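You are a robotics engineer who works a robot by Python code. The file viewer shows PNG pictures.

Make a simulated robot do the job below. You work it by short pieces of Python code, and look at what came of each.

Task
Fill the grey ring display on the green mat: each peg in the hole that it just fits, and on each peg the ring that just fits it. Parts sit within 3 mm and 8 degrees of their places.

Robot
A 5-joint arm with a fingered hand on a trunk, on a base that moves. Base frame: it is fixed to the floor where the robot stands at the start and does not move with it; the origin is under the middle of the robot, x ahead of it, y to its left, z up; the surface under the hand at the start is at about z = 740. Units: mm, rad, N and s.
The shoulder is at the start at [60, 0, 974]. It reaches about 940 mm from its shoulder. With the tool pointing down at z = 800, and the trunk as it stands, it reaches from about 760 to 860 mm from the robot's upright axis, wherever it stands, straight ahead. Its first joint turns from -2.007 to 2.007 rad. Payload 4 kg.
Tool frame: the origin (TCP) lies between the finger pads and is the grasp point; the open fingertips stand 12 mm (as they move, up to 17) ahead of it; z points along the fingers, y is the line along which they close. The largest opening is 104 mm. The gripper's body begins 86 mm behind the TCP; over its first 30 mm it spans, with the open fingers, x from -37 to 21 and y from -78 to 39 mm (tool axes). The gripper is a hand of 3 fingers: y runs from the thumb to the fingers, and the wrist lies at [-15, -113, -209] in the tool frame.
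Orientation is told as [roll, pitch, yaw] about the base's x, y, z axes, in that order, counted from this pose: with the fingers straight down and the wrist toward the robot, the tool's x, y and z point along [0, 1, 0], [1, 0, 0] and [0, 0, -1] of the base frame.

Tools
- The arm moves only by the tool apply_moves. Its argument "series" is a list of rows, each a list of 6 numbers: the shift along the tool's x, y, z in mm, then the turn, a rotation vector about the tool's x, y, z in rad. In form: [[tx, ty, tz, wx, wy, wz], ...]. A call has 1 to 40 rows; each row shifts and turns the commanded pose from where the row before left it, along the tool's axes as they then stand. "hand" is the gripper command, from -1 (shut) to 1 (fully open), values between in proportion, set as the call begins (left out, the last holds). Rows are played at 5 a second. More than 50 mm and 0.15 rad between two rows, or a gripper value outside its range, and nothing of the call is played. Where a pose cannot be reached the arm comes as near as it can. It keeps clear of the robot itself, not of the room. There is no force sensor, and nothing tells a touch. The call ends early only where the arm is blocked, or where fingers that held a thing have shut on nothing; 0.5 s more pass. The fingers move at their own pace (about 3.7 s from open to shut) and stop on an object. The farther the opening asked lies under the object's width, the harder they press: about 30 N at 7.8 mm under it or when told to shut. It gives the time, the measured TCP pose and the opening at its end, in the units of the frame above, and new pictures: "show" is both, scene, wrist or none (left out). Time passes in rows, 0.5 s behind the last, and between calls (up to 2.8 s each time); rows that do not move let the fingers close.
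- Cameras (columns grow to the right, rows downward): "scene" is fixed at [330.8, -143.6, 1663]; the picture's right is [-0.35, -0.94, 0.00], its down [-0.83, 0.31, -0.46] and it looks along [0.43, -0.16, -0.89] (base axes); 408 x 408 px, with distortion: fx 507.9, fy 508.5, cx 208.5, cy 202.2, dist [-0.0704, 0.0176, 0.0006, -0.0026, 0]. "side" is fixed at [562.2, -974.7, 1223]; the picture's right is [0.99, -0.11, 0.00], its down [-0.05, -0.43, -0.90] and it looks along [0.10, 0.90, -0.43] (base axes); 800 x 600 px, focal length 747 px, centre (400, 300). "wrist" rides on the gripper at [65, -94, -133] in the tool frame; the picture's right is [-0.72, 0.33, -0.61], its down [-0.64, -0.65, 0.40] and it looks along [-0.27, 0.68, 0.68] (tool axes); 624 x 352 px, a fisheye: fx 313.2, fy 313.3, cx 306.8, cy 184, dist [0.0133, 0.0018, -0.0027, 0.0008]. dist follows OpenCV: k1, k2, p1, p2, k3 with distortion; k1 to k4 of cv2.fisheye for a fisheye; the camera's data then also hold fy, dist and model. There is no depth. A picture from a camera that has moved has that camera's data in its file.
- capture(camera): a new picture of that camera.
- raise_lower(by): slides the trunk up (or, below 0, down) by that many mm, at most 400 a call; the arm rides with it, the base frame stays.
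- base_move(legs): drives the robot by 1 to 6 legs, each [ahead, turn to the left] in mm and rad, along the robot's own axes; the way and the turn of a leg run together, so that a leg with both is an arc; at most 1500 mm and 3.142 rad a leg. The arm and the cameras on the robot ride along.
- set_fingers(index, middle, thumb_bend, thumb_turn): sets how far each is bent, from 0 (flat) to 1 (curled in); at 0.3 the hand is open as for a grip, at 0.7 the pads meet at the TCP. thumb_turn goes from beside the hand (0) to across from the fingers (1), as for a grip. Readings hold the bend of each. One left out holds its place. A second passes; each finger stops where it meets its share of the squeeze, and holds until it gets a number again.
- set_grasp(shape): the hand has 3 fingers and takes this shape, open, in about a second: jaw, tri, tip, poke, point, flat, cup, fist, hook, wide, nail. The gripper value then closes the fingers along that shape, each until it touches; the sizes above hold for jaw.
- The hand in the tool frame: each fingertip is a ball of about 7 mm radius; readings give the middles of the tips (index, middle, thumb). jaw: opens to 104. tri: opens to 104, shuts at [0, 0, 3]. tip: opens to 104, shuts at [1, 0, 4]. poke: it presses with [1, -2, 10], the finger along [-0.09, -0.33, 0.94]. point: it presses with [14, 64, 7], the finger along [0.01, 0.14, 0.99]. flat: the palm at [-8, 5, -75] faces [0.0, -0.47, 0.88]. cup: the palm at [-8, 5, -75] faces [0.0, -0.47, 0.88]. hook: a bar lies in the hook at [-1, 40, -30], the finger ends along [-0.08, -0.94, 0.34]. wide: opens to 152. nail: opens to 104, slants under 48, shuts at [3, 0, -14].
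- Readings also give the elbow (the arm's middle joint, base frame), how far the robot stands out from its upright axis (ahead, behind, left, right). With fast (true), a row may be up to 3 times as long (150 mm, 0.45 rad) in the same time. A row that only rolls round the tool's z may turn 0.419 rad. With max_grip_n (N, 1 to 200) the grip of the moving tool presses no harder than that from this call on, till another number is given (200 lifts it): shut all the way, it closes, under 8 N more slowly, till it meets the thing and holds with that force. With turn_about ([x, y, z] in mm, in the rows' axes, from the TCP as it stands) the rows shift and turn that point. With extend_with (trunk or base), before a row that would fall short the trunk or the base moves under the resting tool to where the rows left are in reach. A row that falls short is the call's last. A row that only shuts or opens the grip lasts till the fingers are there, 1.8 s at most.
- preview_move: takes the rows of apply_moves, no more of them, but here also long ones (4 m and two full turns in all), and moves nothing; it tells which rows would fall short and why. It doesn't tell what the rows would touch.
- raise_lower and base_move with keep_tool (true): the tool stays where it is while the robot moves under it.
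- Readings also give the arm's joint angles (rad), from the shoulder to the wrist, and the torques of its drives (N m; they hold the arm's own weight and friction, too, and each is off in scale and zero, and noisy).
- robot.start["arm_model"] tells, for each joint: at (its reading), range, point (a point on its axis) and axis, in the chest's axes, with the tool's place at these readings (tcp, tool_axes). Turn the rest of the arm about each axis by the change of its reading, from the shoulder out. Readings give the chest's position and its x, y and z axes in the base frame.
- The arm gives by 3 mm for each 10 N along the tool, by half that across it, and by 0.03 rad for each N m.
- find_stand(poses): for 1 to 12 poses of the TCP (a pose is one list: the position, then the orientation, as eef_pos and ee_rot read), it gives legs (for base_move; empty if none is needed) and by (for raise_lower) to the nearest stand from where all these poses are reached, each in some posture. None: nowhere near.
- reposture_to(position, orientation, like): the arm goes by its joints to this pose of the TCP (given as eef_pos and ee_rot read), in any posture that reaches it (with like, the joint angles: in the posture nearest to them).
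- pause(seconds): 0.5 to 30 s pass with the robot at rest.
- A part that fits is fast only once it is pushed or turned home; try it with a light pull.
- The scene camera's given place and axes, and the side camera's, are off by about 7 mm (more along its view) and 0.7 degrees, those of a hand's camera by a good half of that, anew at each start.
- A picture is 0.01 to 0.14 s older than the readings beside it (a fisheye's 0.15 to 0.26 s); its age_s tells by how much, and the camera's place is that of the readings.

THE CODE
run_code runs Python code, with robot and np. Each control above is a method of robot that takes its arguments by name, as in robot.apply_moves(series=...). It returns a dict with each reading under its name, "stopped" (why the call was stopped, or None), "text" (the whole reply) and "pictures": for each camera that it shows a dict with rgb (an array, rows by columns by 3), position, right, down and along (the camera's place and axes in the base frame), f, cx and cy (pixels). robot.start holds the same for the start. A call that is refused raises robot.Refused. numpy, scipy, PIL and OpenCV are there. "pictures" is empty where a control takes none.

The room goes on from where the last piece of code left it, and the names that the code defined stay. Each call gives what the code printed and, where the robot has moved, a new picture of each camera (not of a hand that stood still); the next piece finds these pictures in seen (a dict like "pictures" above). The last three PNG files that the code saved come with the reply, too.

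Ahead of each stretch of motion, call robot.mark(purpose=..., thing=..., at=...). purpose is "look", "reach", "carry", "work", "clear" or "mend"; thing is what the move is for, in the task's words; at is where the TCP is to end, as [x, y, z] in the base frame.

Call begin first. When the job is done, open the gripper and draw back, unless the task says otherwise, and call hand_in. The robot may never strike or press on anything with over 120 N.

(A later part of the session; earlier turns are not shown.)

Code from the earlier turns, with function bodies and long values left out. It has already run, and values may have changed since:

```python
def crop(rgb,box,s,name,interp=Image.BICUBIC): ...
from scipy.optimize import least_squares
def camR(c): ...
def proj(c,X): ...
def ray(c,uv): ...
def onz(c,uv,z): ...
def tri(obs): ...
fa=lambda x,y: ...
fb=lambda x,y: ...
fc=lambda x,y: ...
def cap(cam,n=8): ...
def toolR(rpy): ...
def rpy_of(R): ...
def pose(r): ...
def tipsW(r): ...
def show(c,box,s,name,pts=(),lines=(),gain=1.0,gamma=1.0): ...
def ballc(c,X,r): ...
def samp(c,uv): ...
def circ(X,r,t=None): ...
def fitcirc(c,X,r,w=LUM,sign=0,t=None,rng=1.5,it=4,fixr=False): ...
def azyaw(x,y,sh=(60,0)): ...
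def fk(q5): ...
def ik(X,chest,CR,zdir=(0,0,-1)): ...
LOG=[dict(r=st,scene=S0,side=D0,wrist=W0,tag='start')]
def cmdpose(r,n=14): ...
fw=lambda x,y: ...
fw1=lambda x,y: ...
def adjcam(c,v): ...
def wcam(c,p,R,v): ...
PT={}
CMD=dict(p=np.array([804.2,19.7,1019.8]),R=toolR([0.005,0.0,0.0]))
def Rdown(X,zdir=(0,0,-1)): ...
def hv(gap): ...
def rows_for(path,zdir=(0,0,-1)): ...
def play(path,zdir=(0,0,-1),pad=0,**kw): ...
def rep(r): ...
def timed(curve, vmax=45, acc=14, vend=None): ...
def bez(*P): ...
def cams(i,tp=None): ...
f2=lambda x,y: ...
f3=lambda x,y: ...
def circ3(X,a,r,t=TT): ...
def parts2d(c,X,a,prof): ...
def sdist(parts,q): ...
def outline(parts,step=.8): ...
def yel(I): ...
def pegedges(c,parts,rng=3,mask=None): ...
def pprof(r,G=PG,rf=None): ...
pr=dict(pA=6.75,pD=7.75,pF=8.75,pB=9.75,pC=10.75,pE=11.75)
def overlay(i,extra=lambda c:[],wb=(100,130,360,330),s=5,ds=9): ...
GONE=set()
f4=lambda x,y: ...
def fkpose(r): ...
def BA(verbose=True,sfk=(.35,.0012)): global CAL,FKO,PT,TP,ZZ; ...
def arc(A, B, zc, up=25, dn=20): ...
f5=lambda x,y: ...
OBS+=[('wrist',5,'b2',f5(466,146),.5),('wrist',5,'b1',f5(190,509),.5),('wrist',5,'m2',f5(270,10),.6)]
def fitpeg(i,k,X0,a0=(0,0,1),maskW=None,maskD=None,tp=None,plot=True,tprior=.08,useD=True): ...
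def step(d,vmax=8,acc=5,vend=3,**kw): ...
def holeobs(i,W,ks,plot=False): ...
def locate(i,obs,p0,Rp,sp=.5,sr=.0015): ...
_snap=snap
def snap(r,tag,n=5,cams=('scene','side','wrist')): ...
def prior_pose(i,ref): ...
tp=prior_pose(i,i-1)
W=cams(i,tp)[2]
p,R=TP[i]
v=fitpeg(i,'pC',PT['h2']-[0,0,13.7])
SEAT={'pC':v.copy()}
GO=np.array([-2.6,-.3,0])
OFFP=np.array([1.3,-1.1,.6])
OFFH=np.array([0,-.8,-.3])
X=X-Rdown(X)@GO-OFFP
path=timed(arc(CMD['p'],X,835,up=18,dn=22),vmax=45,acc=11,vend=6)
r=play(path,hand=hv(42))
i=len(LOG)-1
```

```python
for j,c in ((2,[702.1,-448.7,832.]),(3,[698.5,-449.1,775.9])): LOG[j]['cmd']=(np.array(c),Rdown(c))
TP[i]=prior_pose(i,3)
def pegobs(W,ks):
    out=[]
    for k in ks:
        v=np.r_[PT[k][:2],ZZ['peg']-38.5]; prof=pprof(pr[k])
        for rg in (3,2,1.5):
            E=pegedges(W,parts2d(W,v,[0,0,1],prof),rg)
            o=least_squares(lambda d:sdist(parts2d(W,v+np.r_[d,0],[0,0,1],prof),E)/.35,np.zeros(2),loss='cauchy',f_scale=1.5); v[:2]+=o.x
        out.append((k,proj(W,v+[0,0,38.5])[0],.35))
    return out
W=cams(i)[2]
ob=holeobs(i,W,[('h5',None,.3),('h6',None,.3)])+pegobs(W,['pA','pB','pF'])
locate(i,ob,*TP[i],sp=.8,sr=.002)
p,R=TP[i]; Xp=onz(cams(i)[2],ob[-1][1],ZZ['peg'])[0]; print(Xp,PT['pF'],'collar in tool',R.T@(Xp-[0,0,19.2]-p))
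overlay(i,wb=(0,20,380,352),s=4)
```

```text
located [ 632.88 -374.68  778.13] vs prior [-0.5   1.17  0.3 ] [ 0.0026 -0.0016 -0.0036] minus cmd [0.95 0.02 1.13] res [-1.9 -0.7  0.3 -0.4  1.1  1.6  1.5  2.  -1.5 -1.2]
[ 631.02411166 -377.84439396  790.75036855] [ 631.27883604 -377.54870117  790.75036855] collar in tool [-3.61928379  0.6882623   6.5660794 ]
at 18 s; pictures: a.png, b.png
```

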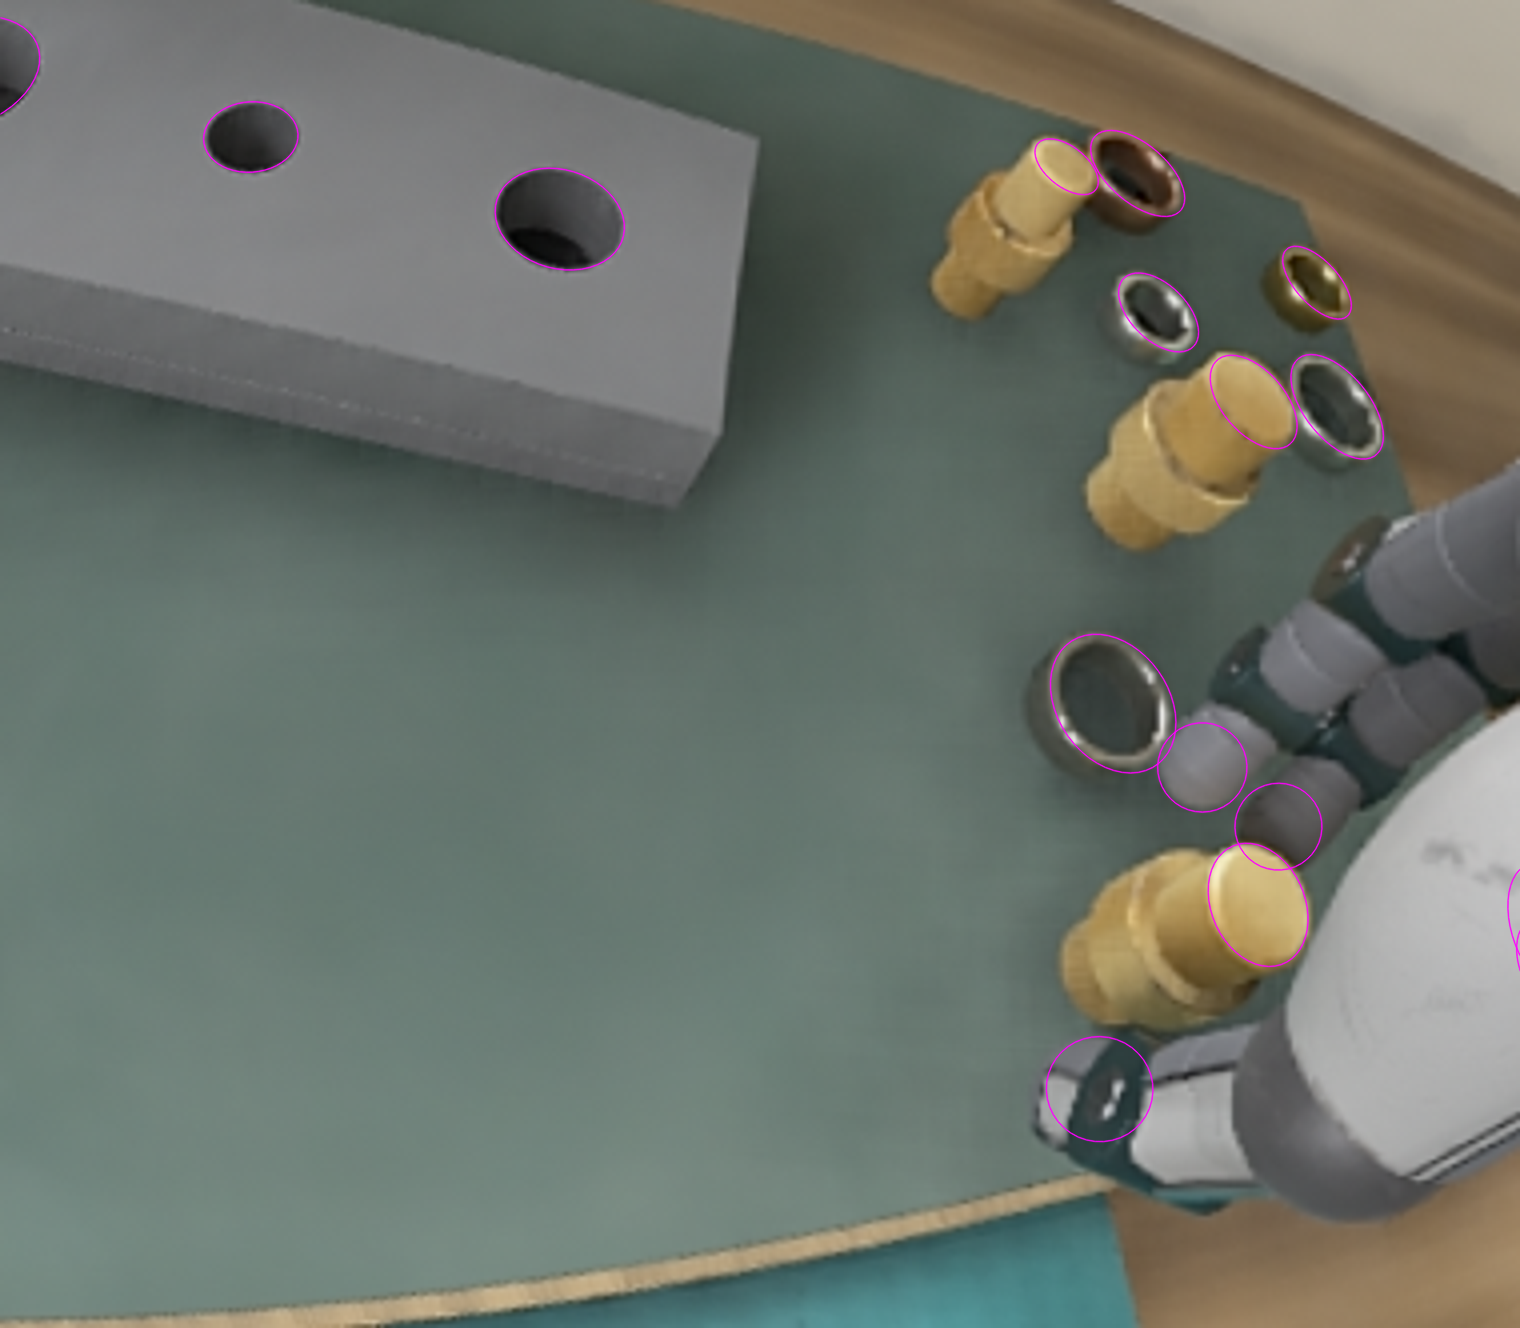

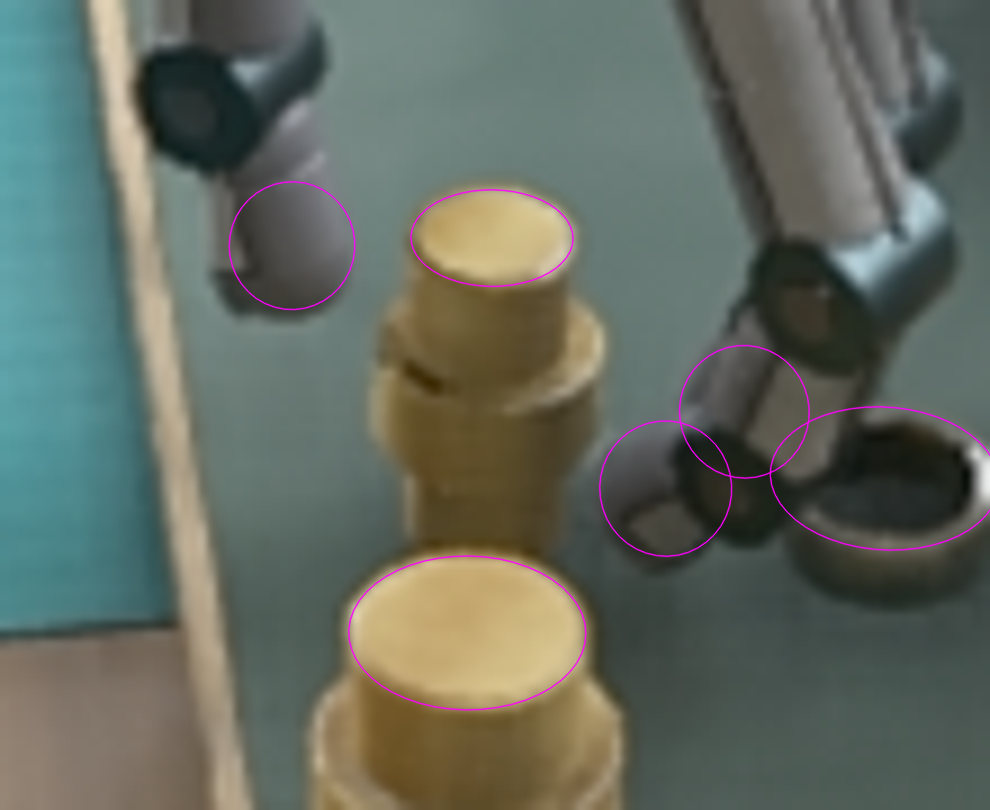

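```python
for k,uv,s in ob: OBS.append(('wrist',i,k,uv,s))
f6=lambda x,y:np.array([x/4,20+y/4]); OBS+=[('wrist',i,'b3',f6(759,138),.5),('wrist',i,'b4',f6(722,433),.5),('wrist',i,'r5',f6(1110,703),.5)]
r=robot.apply_moves(series=[[0.]*6],hand=-1,max_grip_n=7); rep(r)
e=snap(r,'gripF'); i=len(LOG)-1
TP[i]=TP[i-1]
v=fitpeg(i,'pF',np.r_[PT['pF'][:2],753])
```

```text
t 20.0 stopped None cmd [ 631.9 -374.7  777. ] [ 0.     0.    -0.718] 
 meas [633.4, -376.0, 778.8] [0.0, 0.001, -0.718] fk [ 632.8 -373.6  777.3] [-0.001 -0.001 -0.714] chest [121.1, 0.0, 972.8] 
 gap 15.0 [[6.6, 14.7, 3.6], [-12.2, 16.6, 4.0], [0.4, -16.5, 2.3]] 
 q [0.716, 0.583, 1.868, 0.044, -0.002] tq [-0.22, -12.76, 0.89, -5.16, 0.09, -1.13, 0.1]
pF foot [ 629.17 -377.43  753.81] tilt [ 0.031 -0.037] sd [0.15  0.207 0.126 0.006 0.009] n [105, 91] rms 0.28 
 in tool: foot [-4.58 -0.99 24.3 ] collar [-4.66 -0.06  5.  ]
at 20 s; pictures: scene, wrist, side, a.png
```

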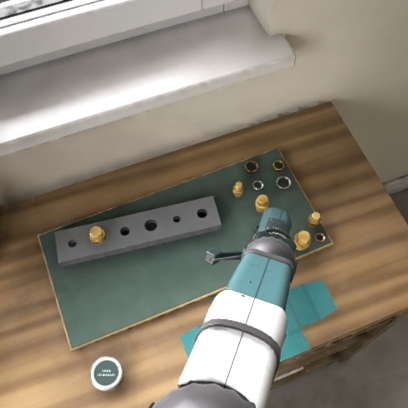

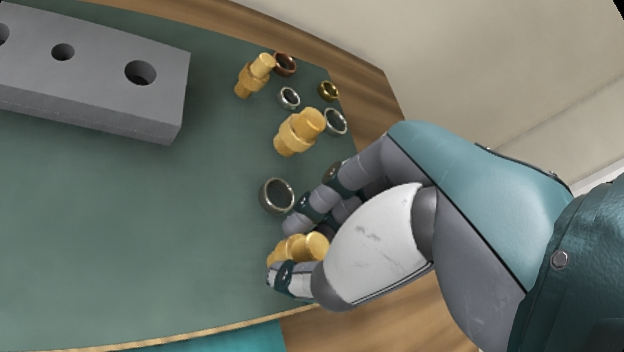

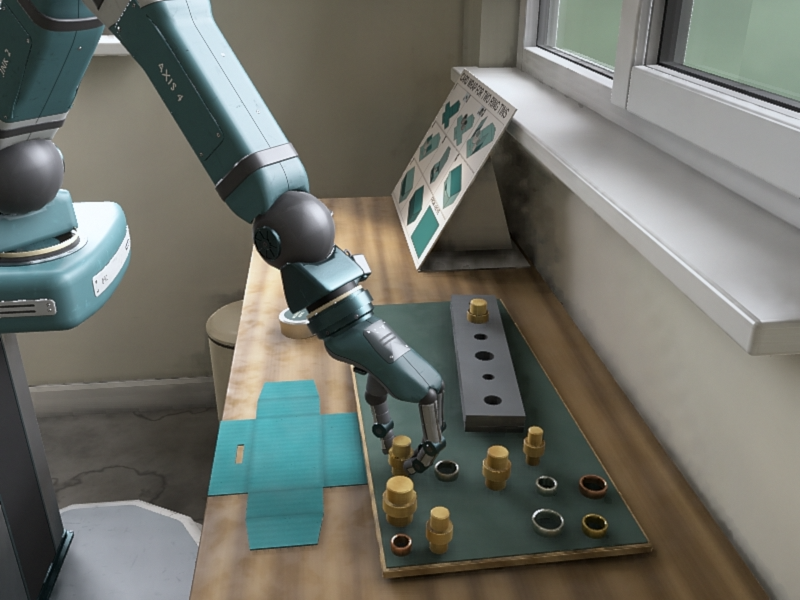

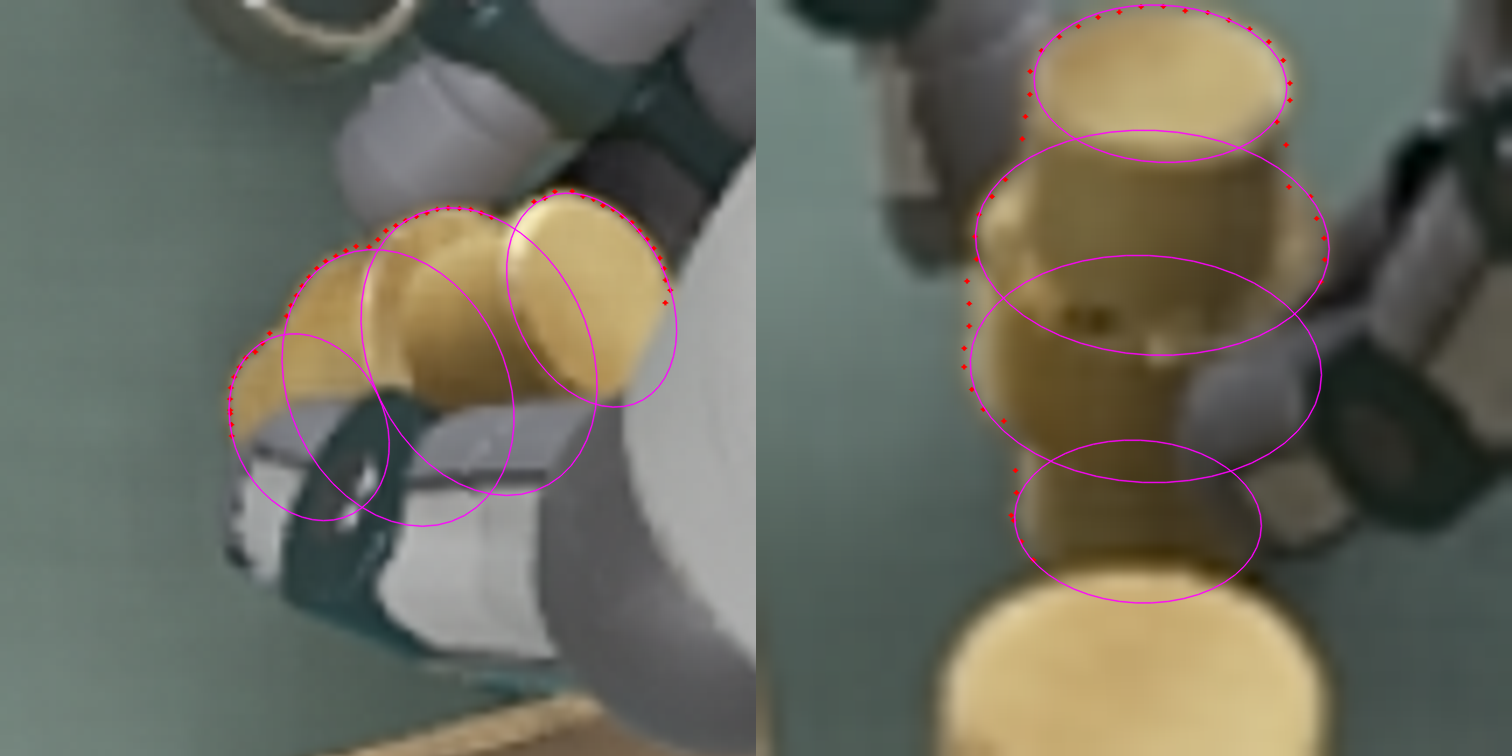

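```python
def place_pose(target,foot_t,a_t,off):
    R=Rdown(target+[0,0,25]); zd=np.array([0,0,-1.])+R[:,0]*a_t[0]+R[:,1]*a_t[1]; zd/=np.linalg.norm(zd)
    X=target-R@foot_t
    for _ in range(2): R=Rdown(X,zd); X=target-R@foot_t
    return X-off,zd
ft=np.array([-4.3,-.9,24]); at=np.array([0,.04])
X,ZD=place_pose(PT['h3']+[0,0,6],ft,at,OFFH)
robot.mark(purpose='carry',thing='17 mm peg',at=[float(X[0]),float(X[1]),787])
path=timed(arc(CMD['p'],X,832,up=22,dn=20),vmax=45,acc=10,vend=6); print(len(path))
r=play(path,ZD); GONE.add('pF')
e=snap(r,'overh3'); i=len(LOG)-1
tp=prior_pose(i,6); W=cams(i,tp)[2]
ob=holeobs(i,W,[('h1',None,.25),('h5',None,.3),('h3',np.linspace(1.3,2.9,16),.6)])
locate(i,ob,*tp,sp=.8,sr=.002)
p,R=TP[i]; v=fitpeg(i,'pF',p+R@ft); print('hole-foot',(PT['h3']-v[:3]).round(2))
import shutil; shutil.copy('a.png','c.png'); overlay(i,wb=(100,130,440,352),s=4)
```

```text
14
t 23.1 stopped None cmd [ 761.5 -136.1  803.8] [-0.    -0.04  -0.255] 
 meas [764.0, -137.1, 804.0] [-0.002, -0.042, -0.254] fk [ 762.8 -135.1  803.3] [-0.002 -0.044 -0.251] chest [121.3, 0.0, 972.8] 
 gap 13.8 [[7.4, 14.4, 3.6], [-11.0, 16.0, 5.0], [0.7, -17.1, 2.4]] 
 q [0.253, 0.546, 1.855, 0.051, -0.003] tq [-0.07, -13.73, 0.81, -4.84, 0.1, -1.25, 0.1]
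located [ 762.03 -137.65  804.77] vs prior [ 0.63 -0.73  1.3 ] [ 0.     -0.0001 -0.0012] minus cmd [ 0.5  -1.55  0.95] res [ 0.2 -0.3  0.2  0.3 -0.  -0. ]
pF foot [ 761.34 -141.73  780.65] tilt [-0.023 -0.005] sd [0.193 0.174 0.22  0.008 0.009] n [113, 77] rms 0.5 
 in tool: foot [-4.1  -0.73 24.12] collar [-4.32 -0.26  4.82]
hole-foot [-0.84  0.65 -7.14]
at 23 s; pictures: scene, wrist, side, c.png, a.png, b.png
```

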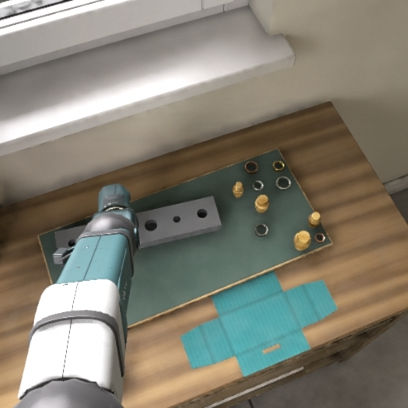

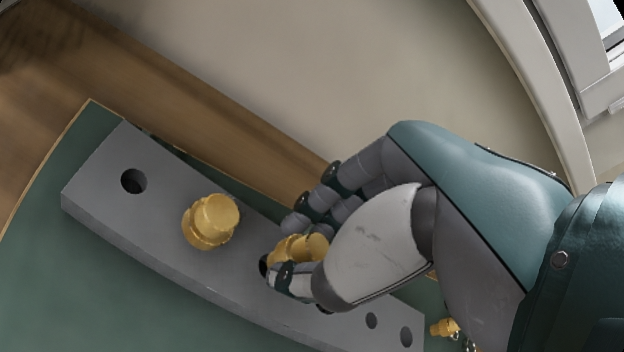

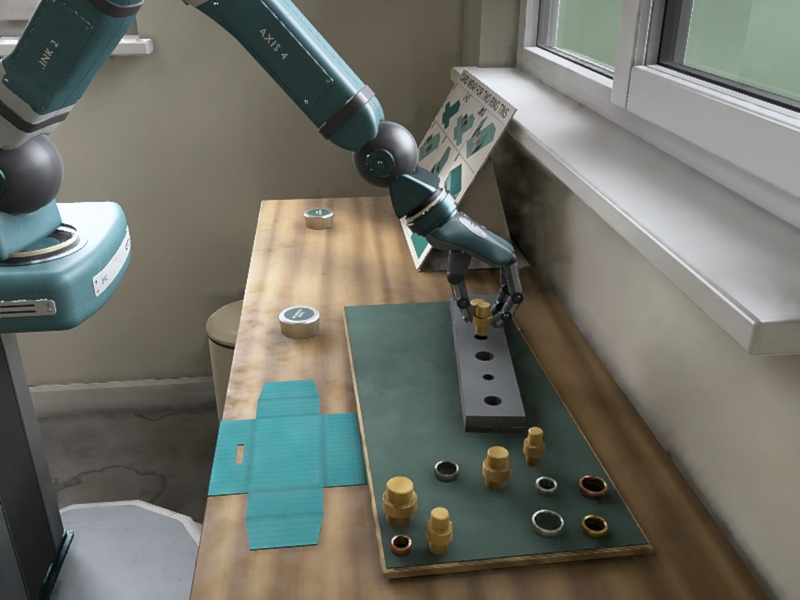

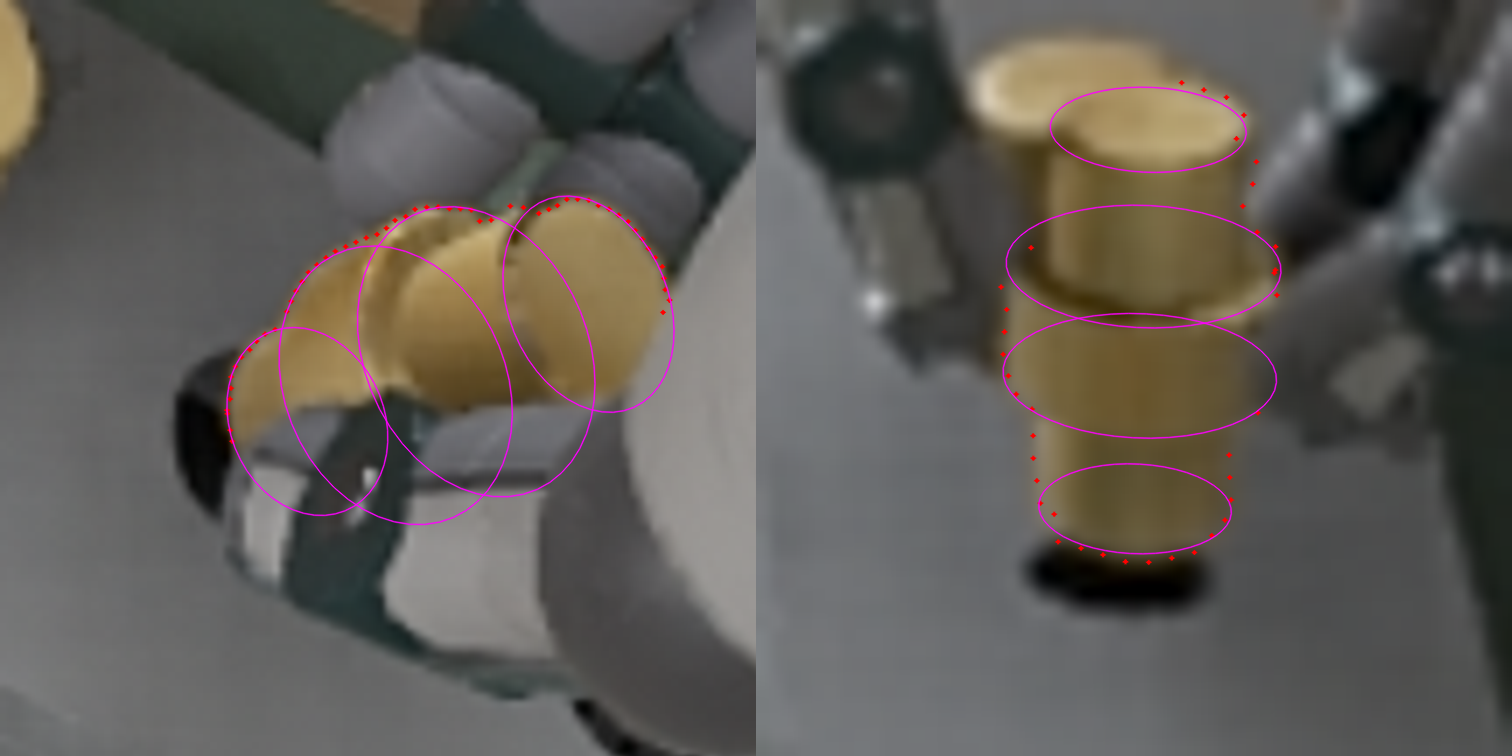

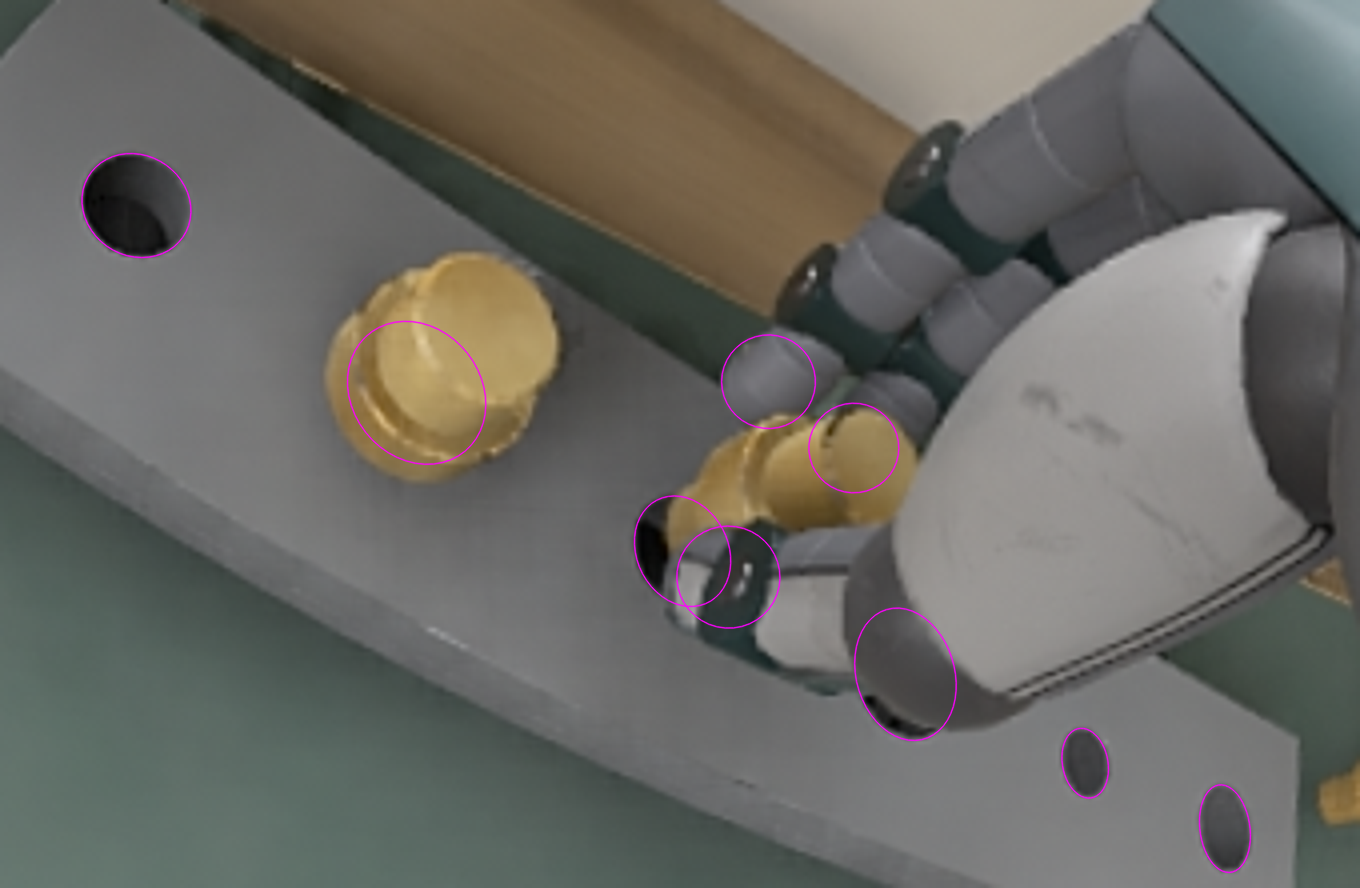

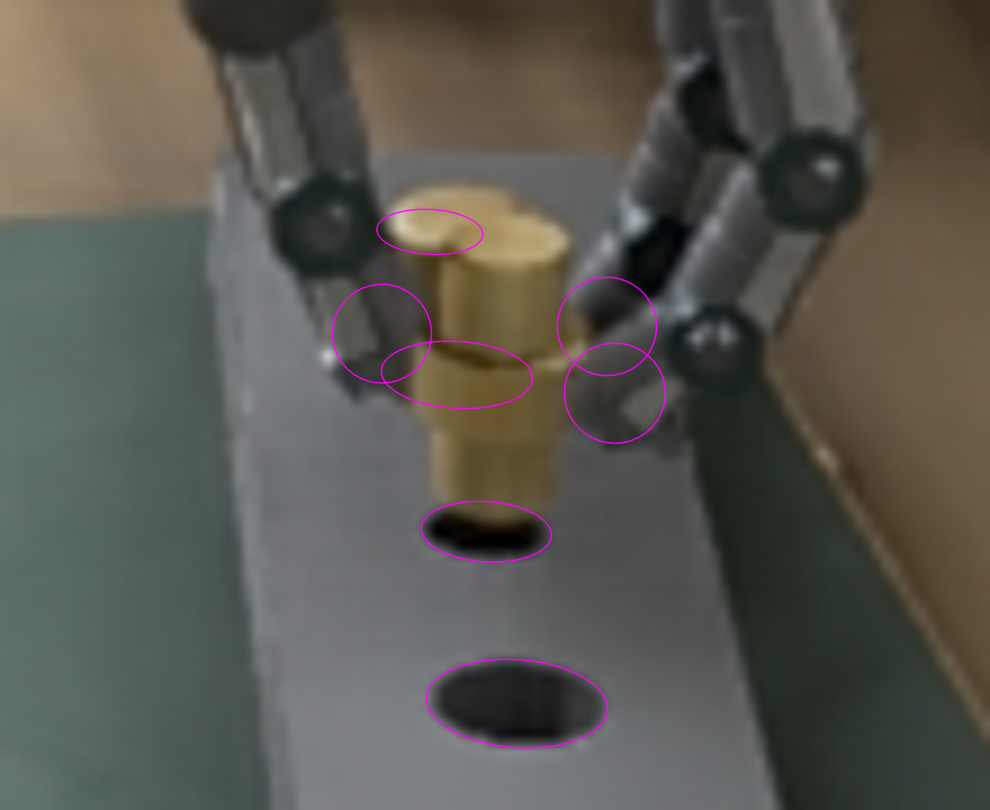

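```python
def check(tag,k,h,refs,ft,sp=.6):
    global i,v,p,R,e,ob
    e=snap(r,tag,cams=('side','wrist')); i=len(LOG)-1
    tp=prior_pose(i,i-1); W=cams(i,tp)[2]
    ob=holeobs(i,W,refs); locate(i,ob,*tp,sp=sp)
    p,R=TP[i]; v=fitpeg(i,k,p+R@ft); print('hole-foot',(PT[h]-v[:3]).round(2))
for k,uv,s in ob: OBS.append(('wrist',i,k,uv,s))
ft=R.T@(v[:3]-p)
r=step([-.75,.6,-10],vmax=3.5,acc=3,vend=3,zdir=ZD)
check('enterh3','pF','h3',[('h1',None,.25),('h5',None,.3),('h6',None,.3)],ft)
```

```text
t 24.3 stopped None cmd [ 760.8 -135.5  793.8] [-0.    -0.04  -0.254] 
 meas [761.0, -136.2, 793.1] [-0.002, -0.042, -0.254] fk [ 761.1 -134.7  793.3] [-0.002 -0.044 -0.251] chest [121.1, 0.0, 972.7] 
 gap 13.9 [[7.4, 14.4, 3.6], [-11.0, 16.0, 5.0], [0.7, -17.1, 2.4]] 
 q [0.253, 0.562, 1.864, 0.026, -0.003] tq [-0.23, -13.25, 0.84, -4.67, 0.05, -1.1, 0.09]
located [ 761.43 -136.59  793.4 ] vs prior [ 0.15  0.46 -1.37] [ 0.0007 -0.0001  0.0001] minus cmd [ 0.65 -1.09 -0.42] res [ 0.1  0.1 -0.6 -0.3 -0.2  0.2]
pF foot [ 760.4  -140.43  770.13] tilt [-0.029  0.005] sd [0.276 0.366 0.389 0.013 0.018] n [96, 55] rms 0.59 
 in tool: foot [-3.97 -1.08 23.24] collar [-4.02 -0.78  3.93]
hole-foot [ 0.09 -0.65  3.37]
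at 24 s; pictures: scene, wrist, side, a.png
```

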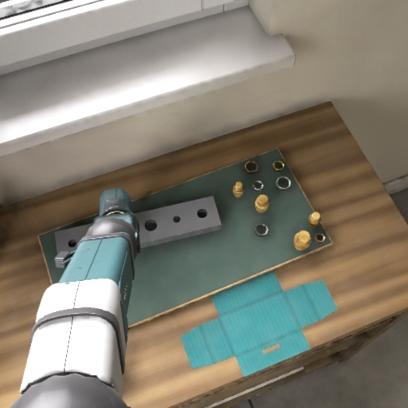

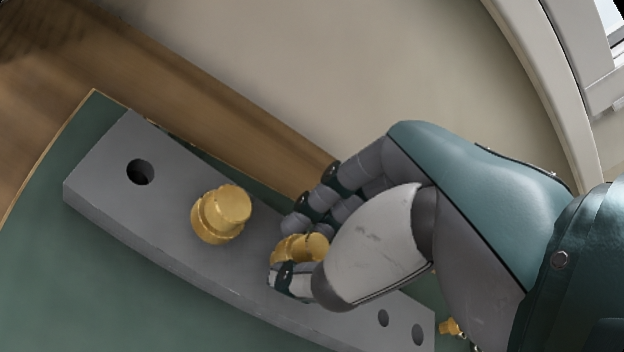

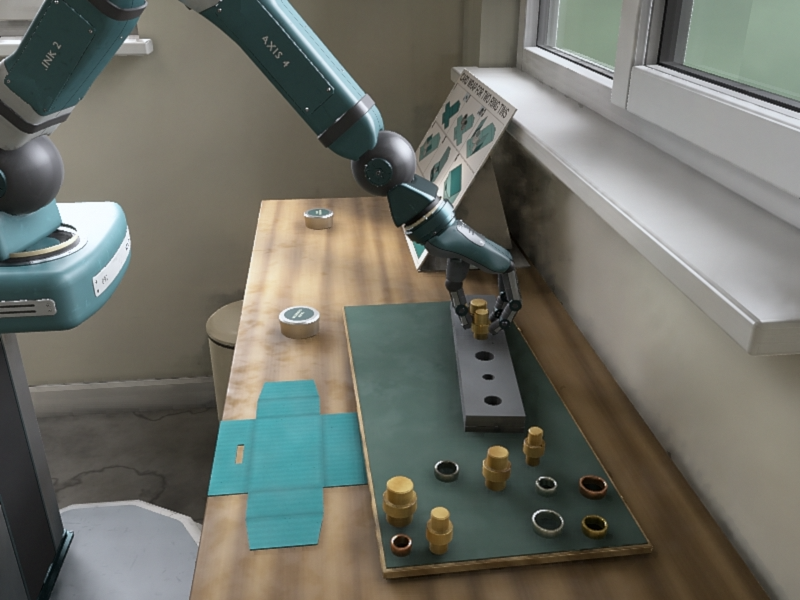

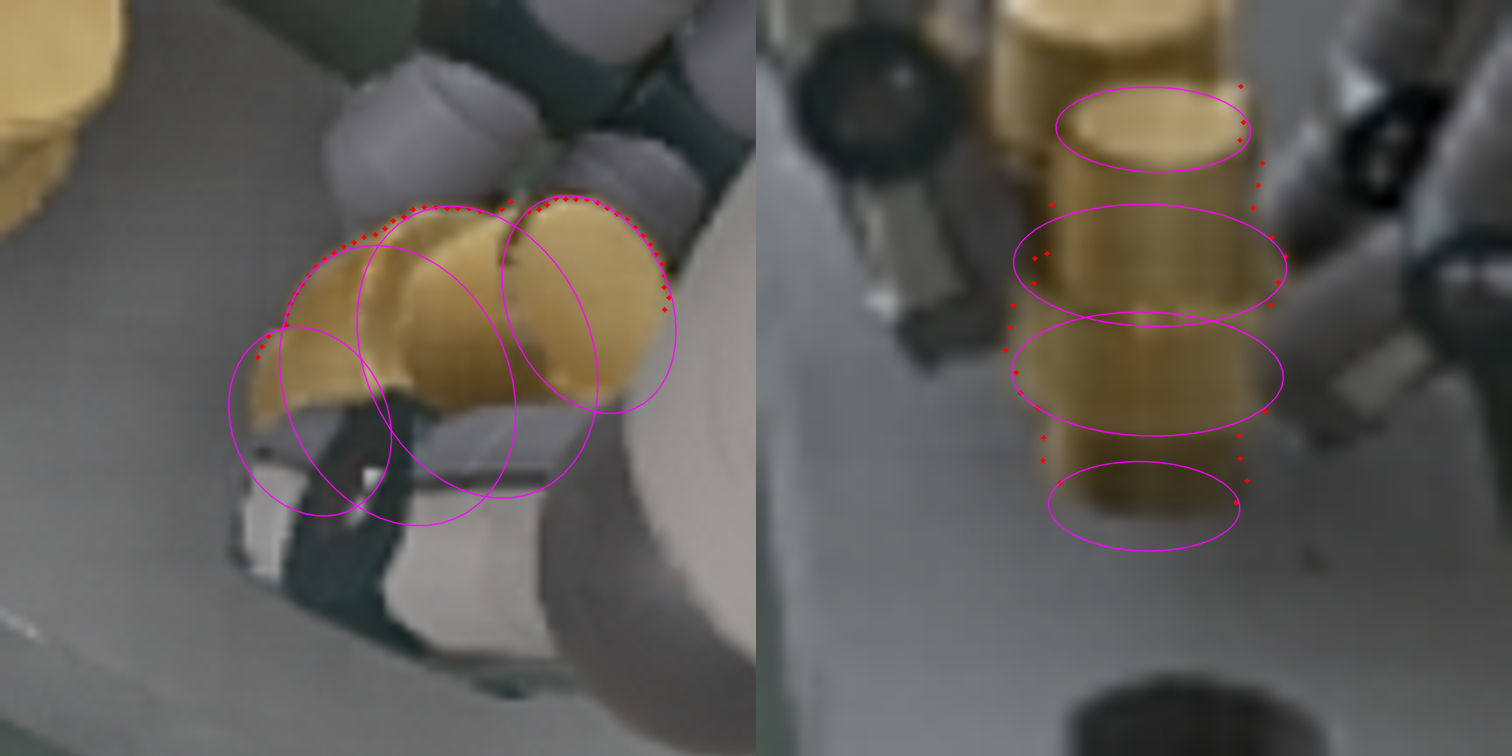

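```python
r=step([0,-.1,-6],vmax=3.5,acc=3,vend=3,zdir=ZD)
robot.mark(purpose='clear',thing='17 mm peg',at=[float(CMD['p'][0]),float(CMD['p'][1]),830])
r=robot.apply_moves(series=[[0.]*6],hand=hv(36)); rep(r)
check('relh3','pF','h3',[('h1',None,.25),('h5',None,.3),('h6',None,.3)],ft+[0,0,3])
```

```text
t 25.0 stopped None cmd [ 760.8 -135.6  787.8] [-0.    -0.04  -0.254] 
 meas [761.2, -137.1, 788.0] [-0.002, -0.042, -0.254] fk [ 761.3 -134.8  788.6] [-0.002 -0.044 -0.251] chest [121.3, 0.0, 972.8] 
 gap 13.8 [[5.5, 13.7, 4.2], [-11.0, 16.0, 5.0], [1.4, -17.5, 3.1]] 
 q [0.253, 0.572, 1.864, 0.016, -0.003] tq [-0.16, -13.49, 0.73, -4.72, 0.08, -1.26, 0.12]
t 26.1 stopped None cmd [ 760.8 -135.6  787.8] [-0.    -0.04  -0.254] 
 meas [761.2, -137.0, 788.2] [-0.002, -0.042, -0.254] fk [ 761.3 -134.8  788.6] [-0.002 -0.044 -0.251] chest [121.2, 0.0, 972.8] 
 gap 35.7 [[5.7, 25.7, 4.0], [-11.1, 26.0, 3.8], [-0.1, -26.2, 3.4]] 
 q [0.253, 0.572, 1.864, 0.016, -0.003] tq [-0.27, -13.47, 0.6, -4.78, 0.11, -1.13, 0.11]
located [ 761.63 -136.76  787.86] vs prior [ 0.2  -0.07  0.47] [-0.0004  0.      0.0003] minus cmd [ 0.85 -1.16  0.04] res [-0.1 -0.   0.2 -0.1  0.1 -0.1]
pF foot [ 760.7  -141.17  760.67] tilt [-0.025  0.023] sd [0.299 0.296 0.22  0.012 0.012] n [134, 47] rms 0.39 
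 in tool: foot [-4.49 -1.03 27.17] collar [-4.18 -0.75  7.87]
hole-foot [-0.2   0.09 12.83]
at 26 s; pictures: scene, wrist, side, a.png
```

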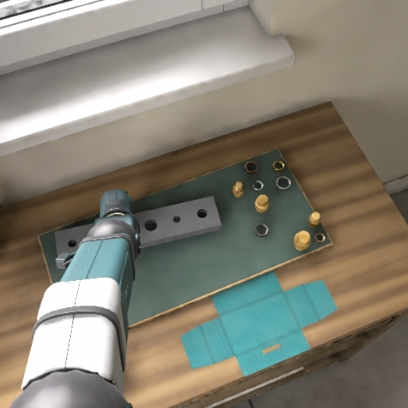

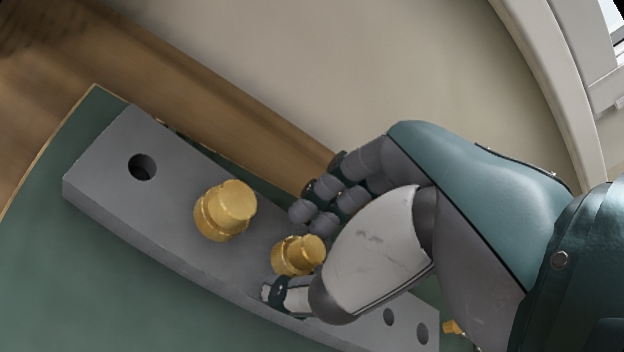

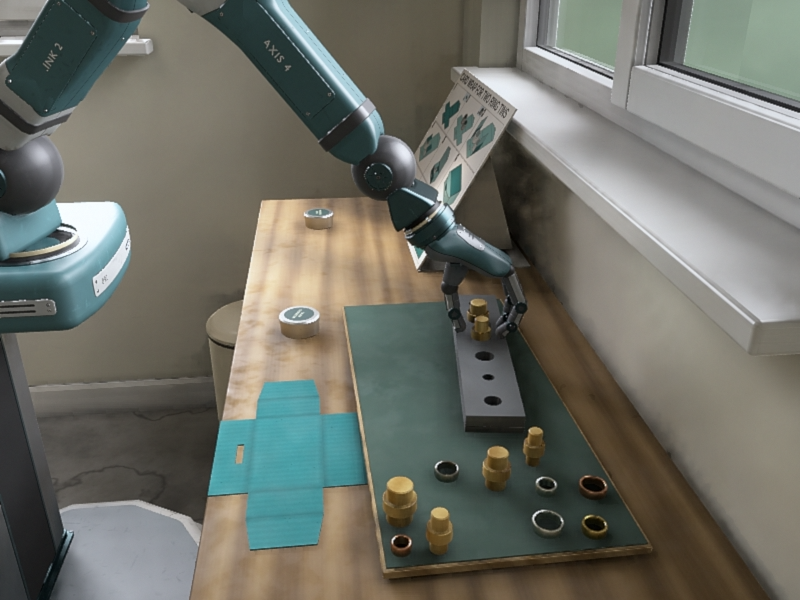

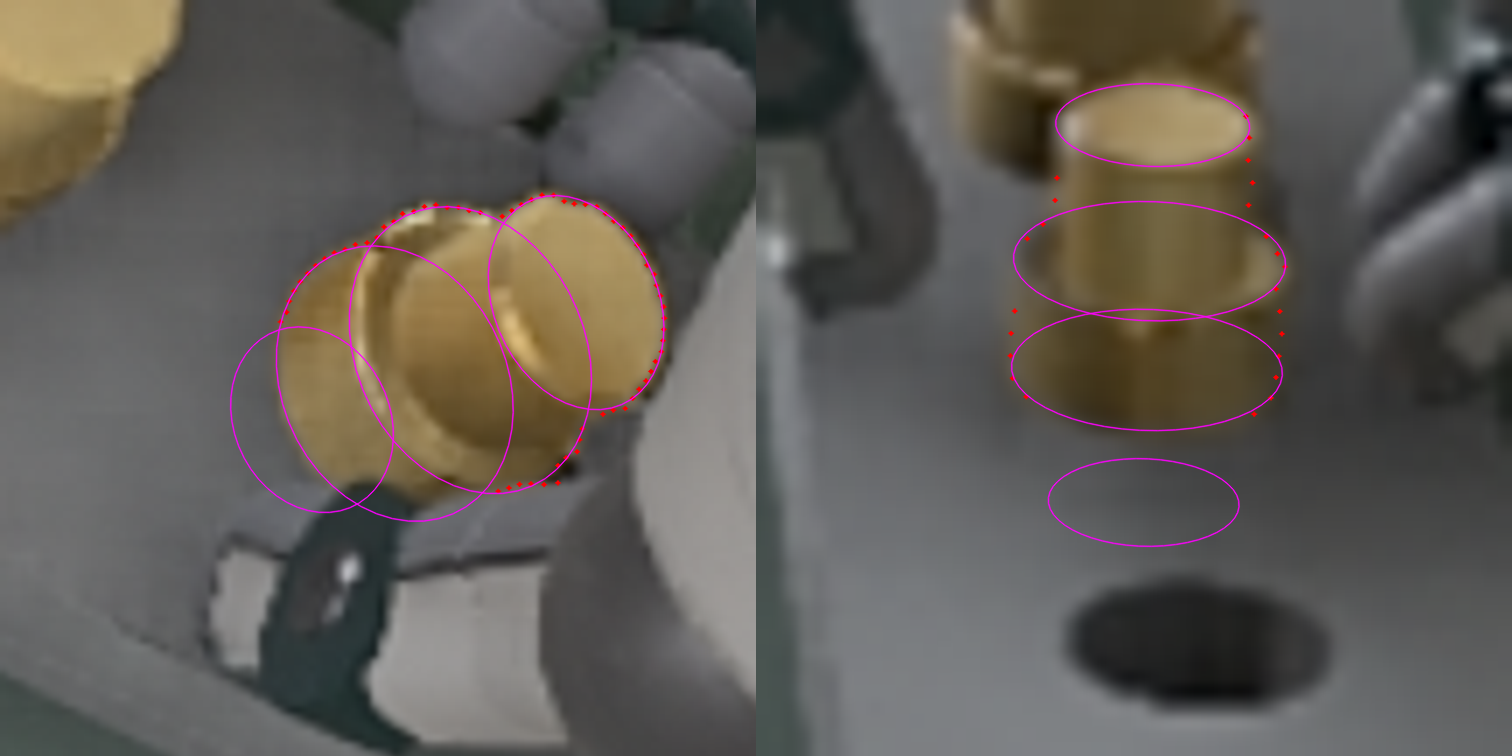

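```python
SEAT['pF']=v.copy()
for k,uv,s in ob: OBS.append(('wrist',i,k,uv,s))
GO=np.array([-3,-.3,0]); OFFP=np.array([1.1,-.7,.6])
X=np.r_[PT['pD'][:2],808]; X=X-Rdown(X)@GO-OFFP
robot.mark(purpose='reach',thing='15 mm peg',at=[float(X[0]),float(X[1]),777])
path=timed(arc(CMD['p'],X,832,up=16,dn=20),vmax=45,acc=11,vend=8); print(len(path))
r=play(path,hand=hv(28))
e=snap(r,'hoverD'); i=len(LOG)-1
TP[i]=prior_pose(i,3); W=cams(i)[2]
ob=pegobs(W,['pA','pB','pD'])
locate(i,ob,*TP[i],sp=.8,sr=.002)
p,R=TP[i]
for k in('pD','pE'): print(k,'collar in tool',R.T@(PT[k]-[0,0,19.2]-p))
overlay(i,wb=(0,20,380,352),s=4)
```

```text
14
t 29.4 stopped None cmd [ 652.1 -479.8  807.4] [ 0.     0.    -0.816] 
 meas [652.5, -480.9, 805.7] [0.0, 0.002, -0.817] fk [ 653.2 -479.6  805.7] [-0.     0.003 -0.815] chest [121.2, -0.1, 972.8] 
 gap 30.0 [[5.3, 21.0, 4.2], [-11.3, 21.1, 3.5], [0.1, -21.7, 2.4]] 
 q [0.815, 0.735, 1.485, 0.279, 0.0] tq [-0.2, -15.6, 0.98, -6.27, 0.06, -0.94, 0.09]
located [ 653.82 -480.11  805.1 ] vs prior [ 0.29  0.79 -3.12] [ 0.0015 -0.0015 -0.0035] minus cmd [ 1.74 -0.35 -2.3 ] res [ 0.3 -1.   1.   0.3 -3.   0.8]
pD collar in tool [-3.76115086 -0.53051366 33.54726171]
pE collar in tool [  1.9781676  -49.84406579  33.50552254]
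at 29 s; pictures: scene, wrist, side, a.png, b.png
```

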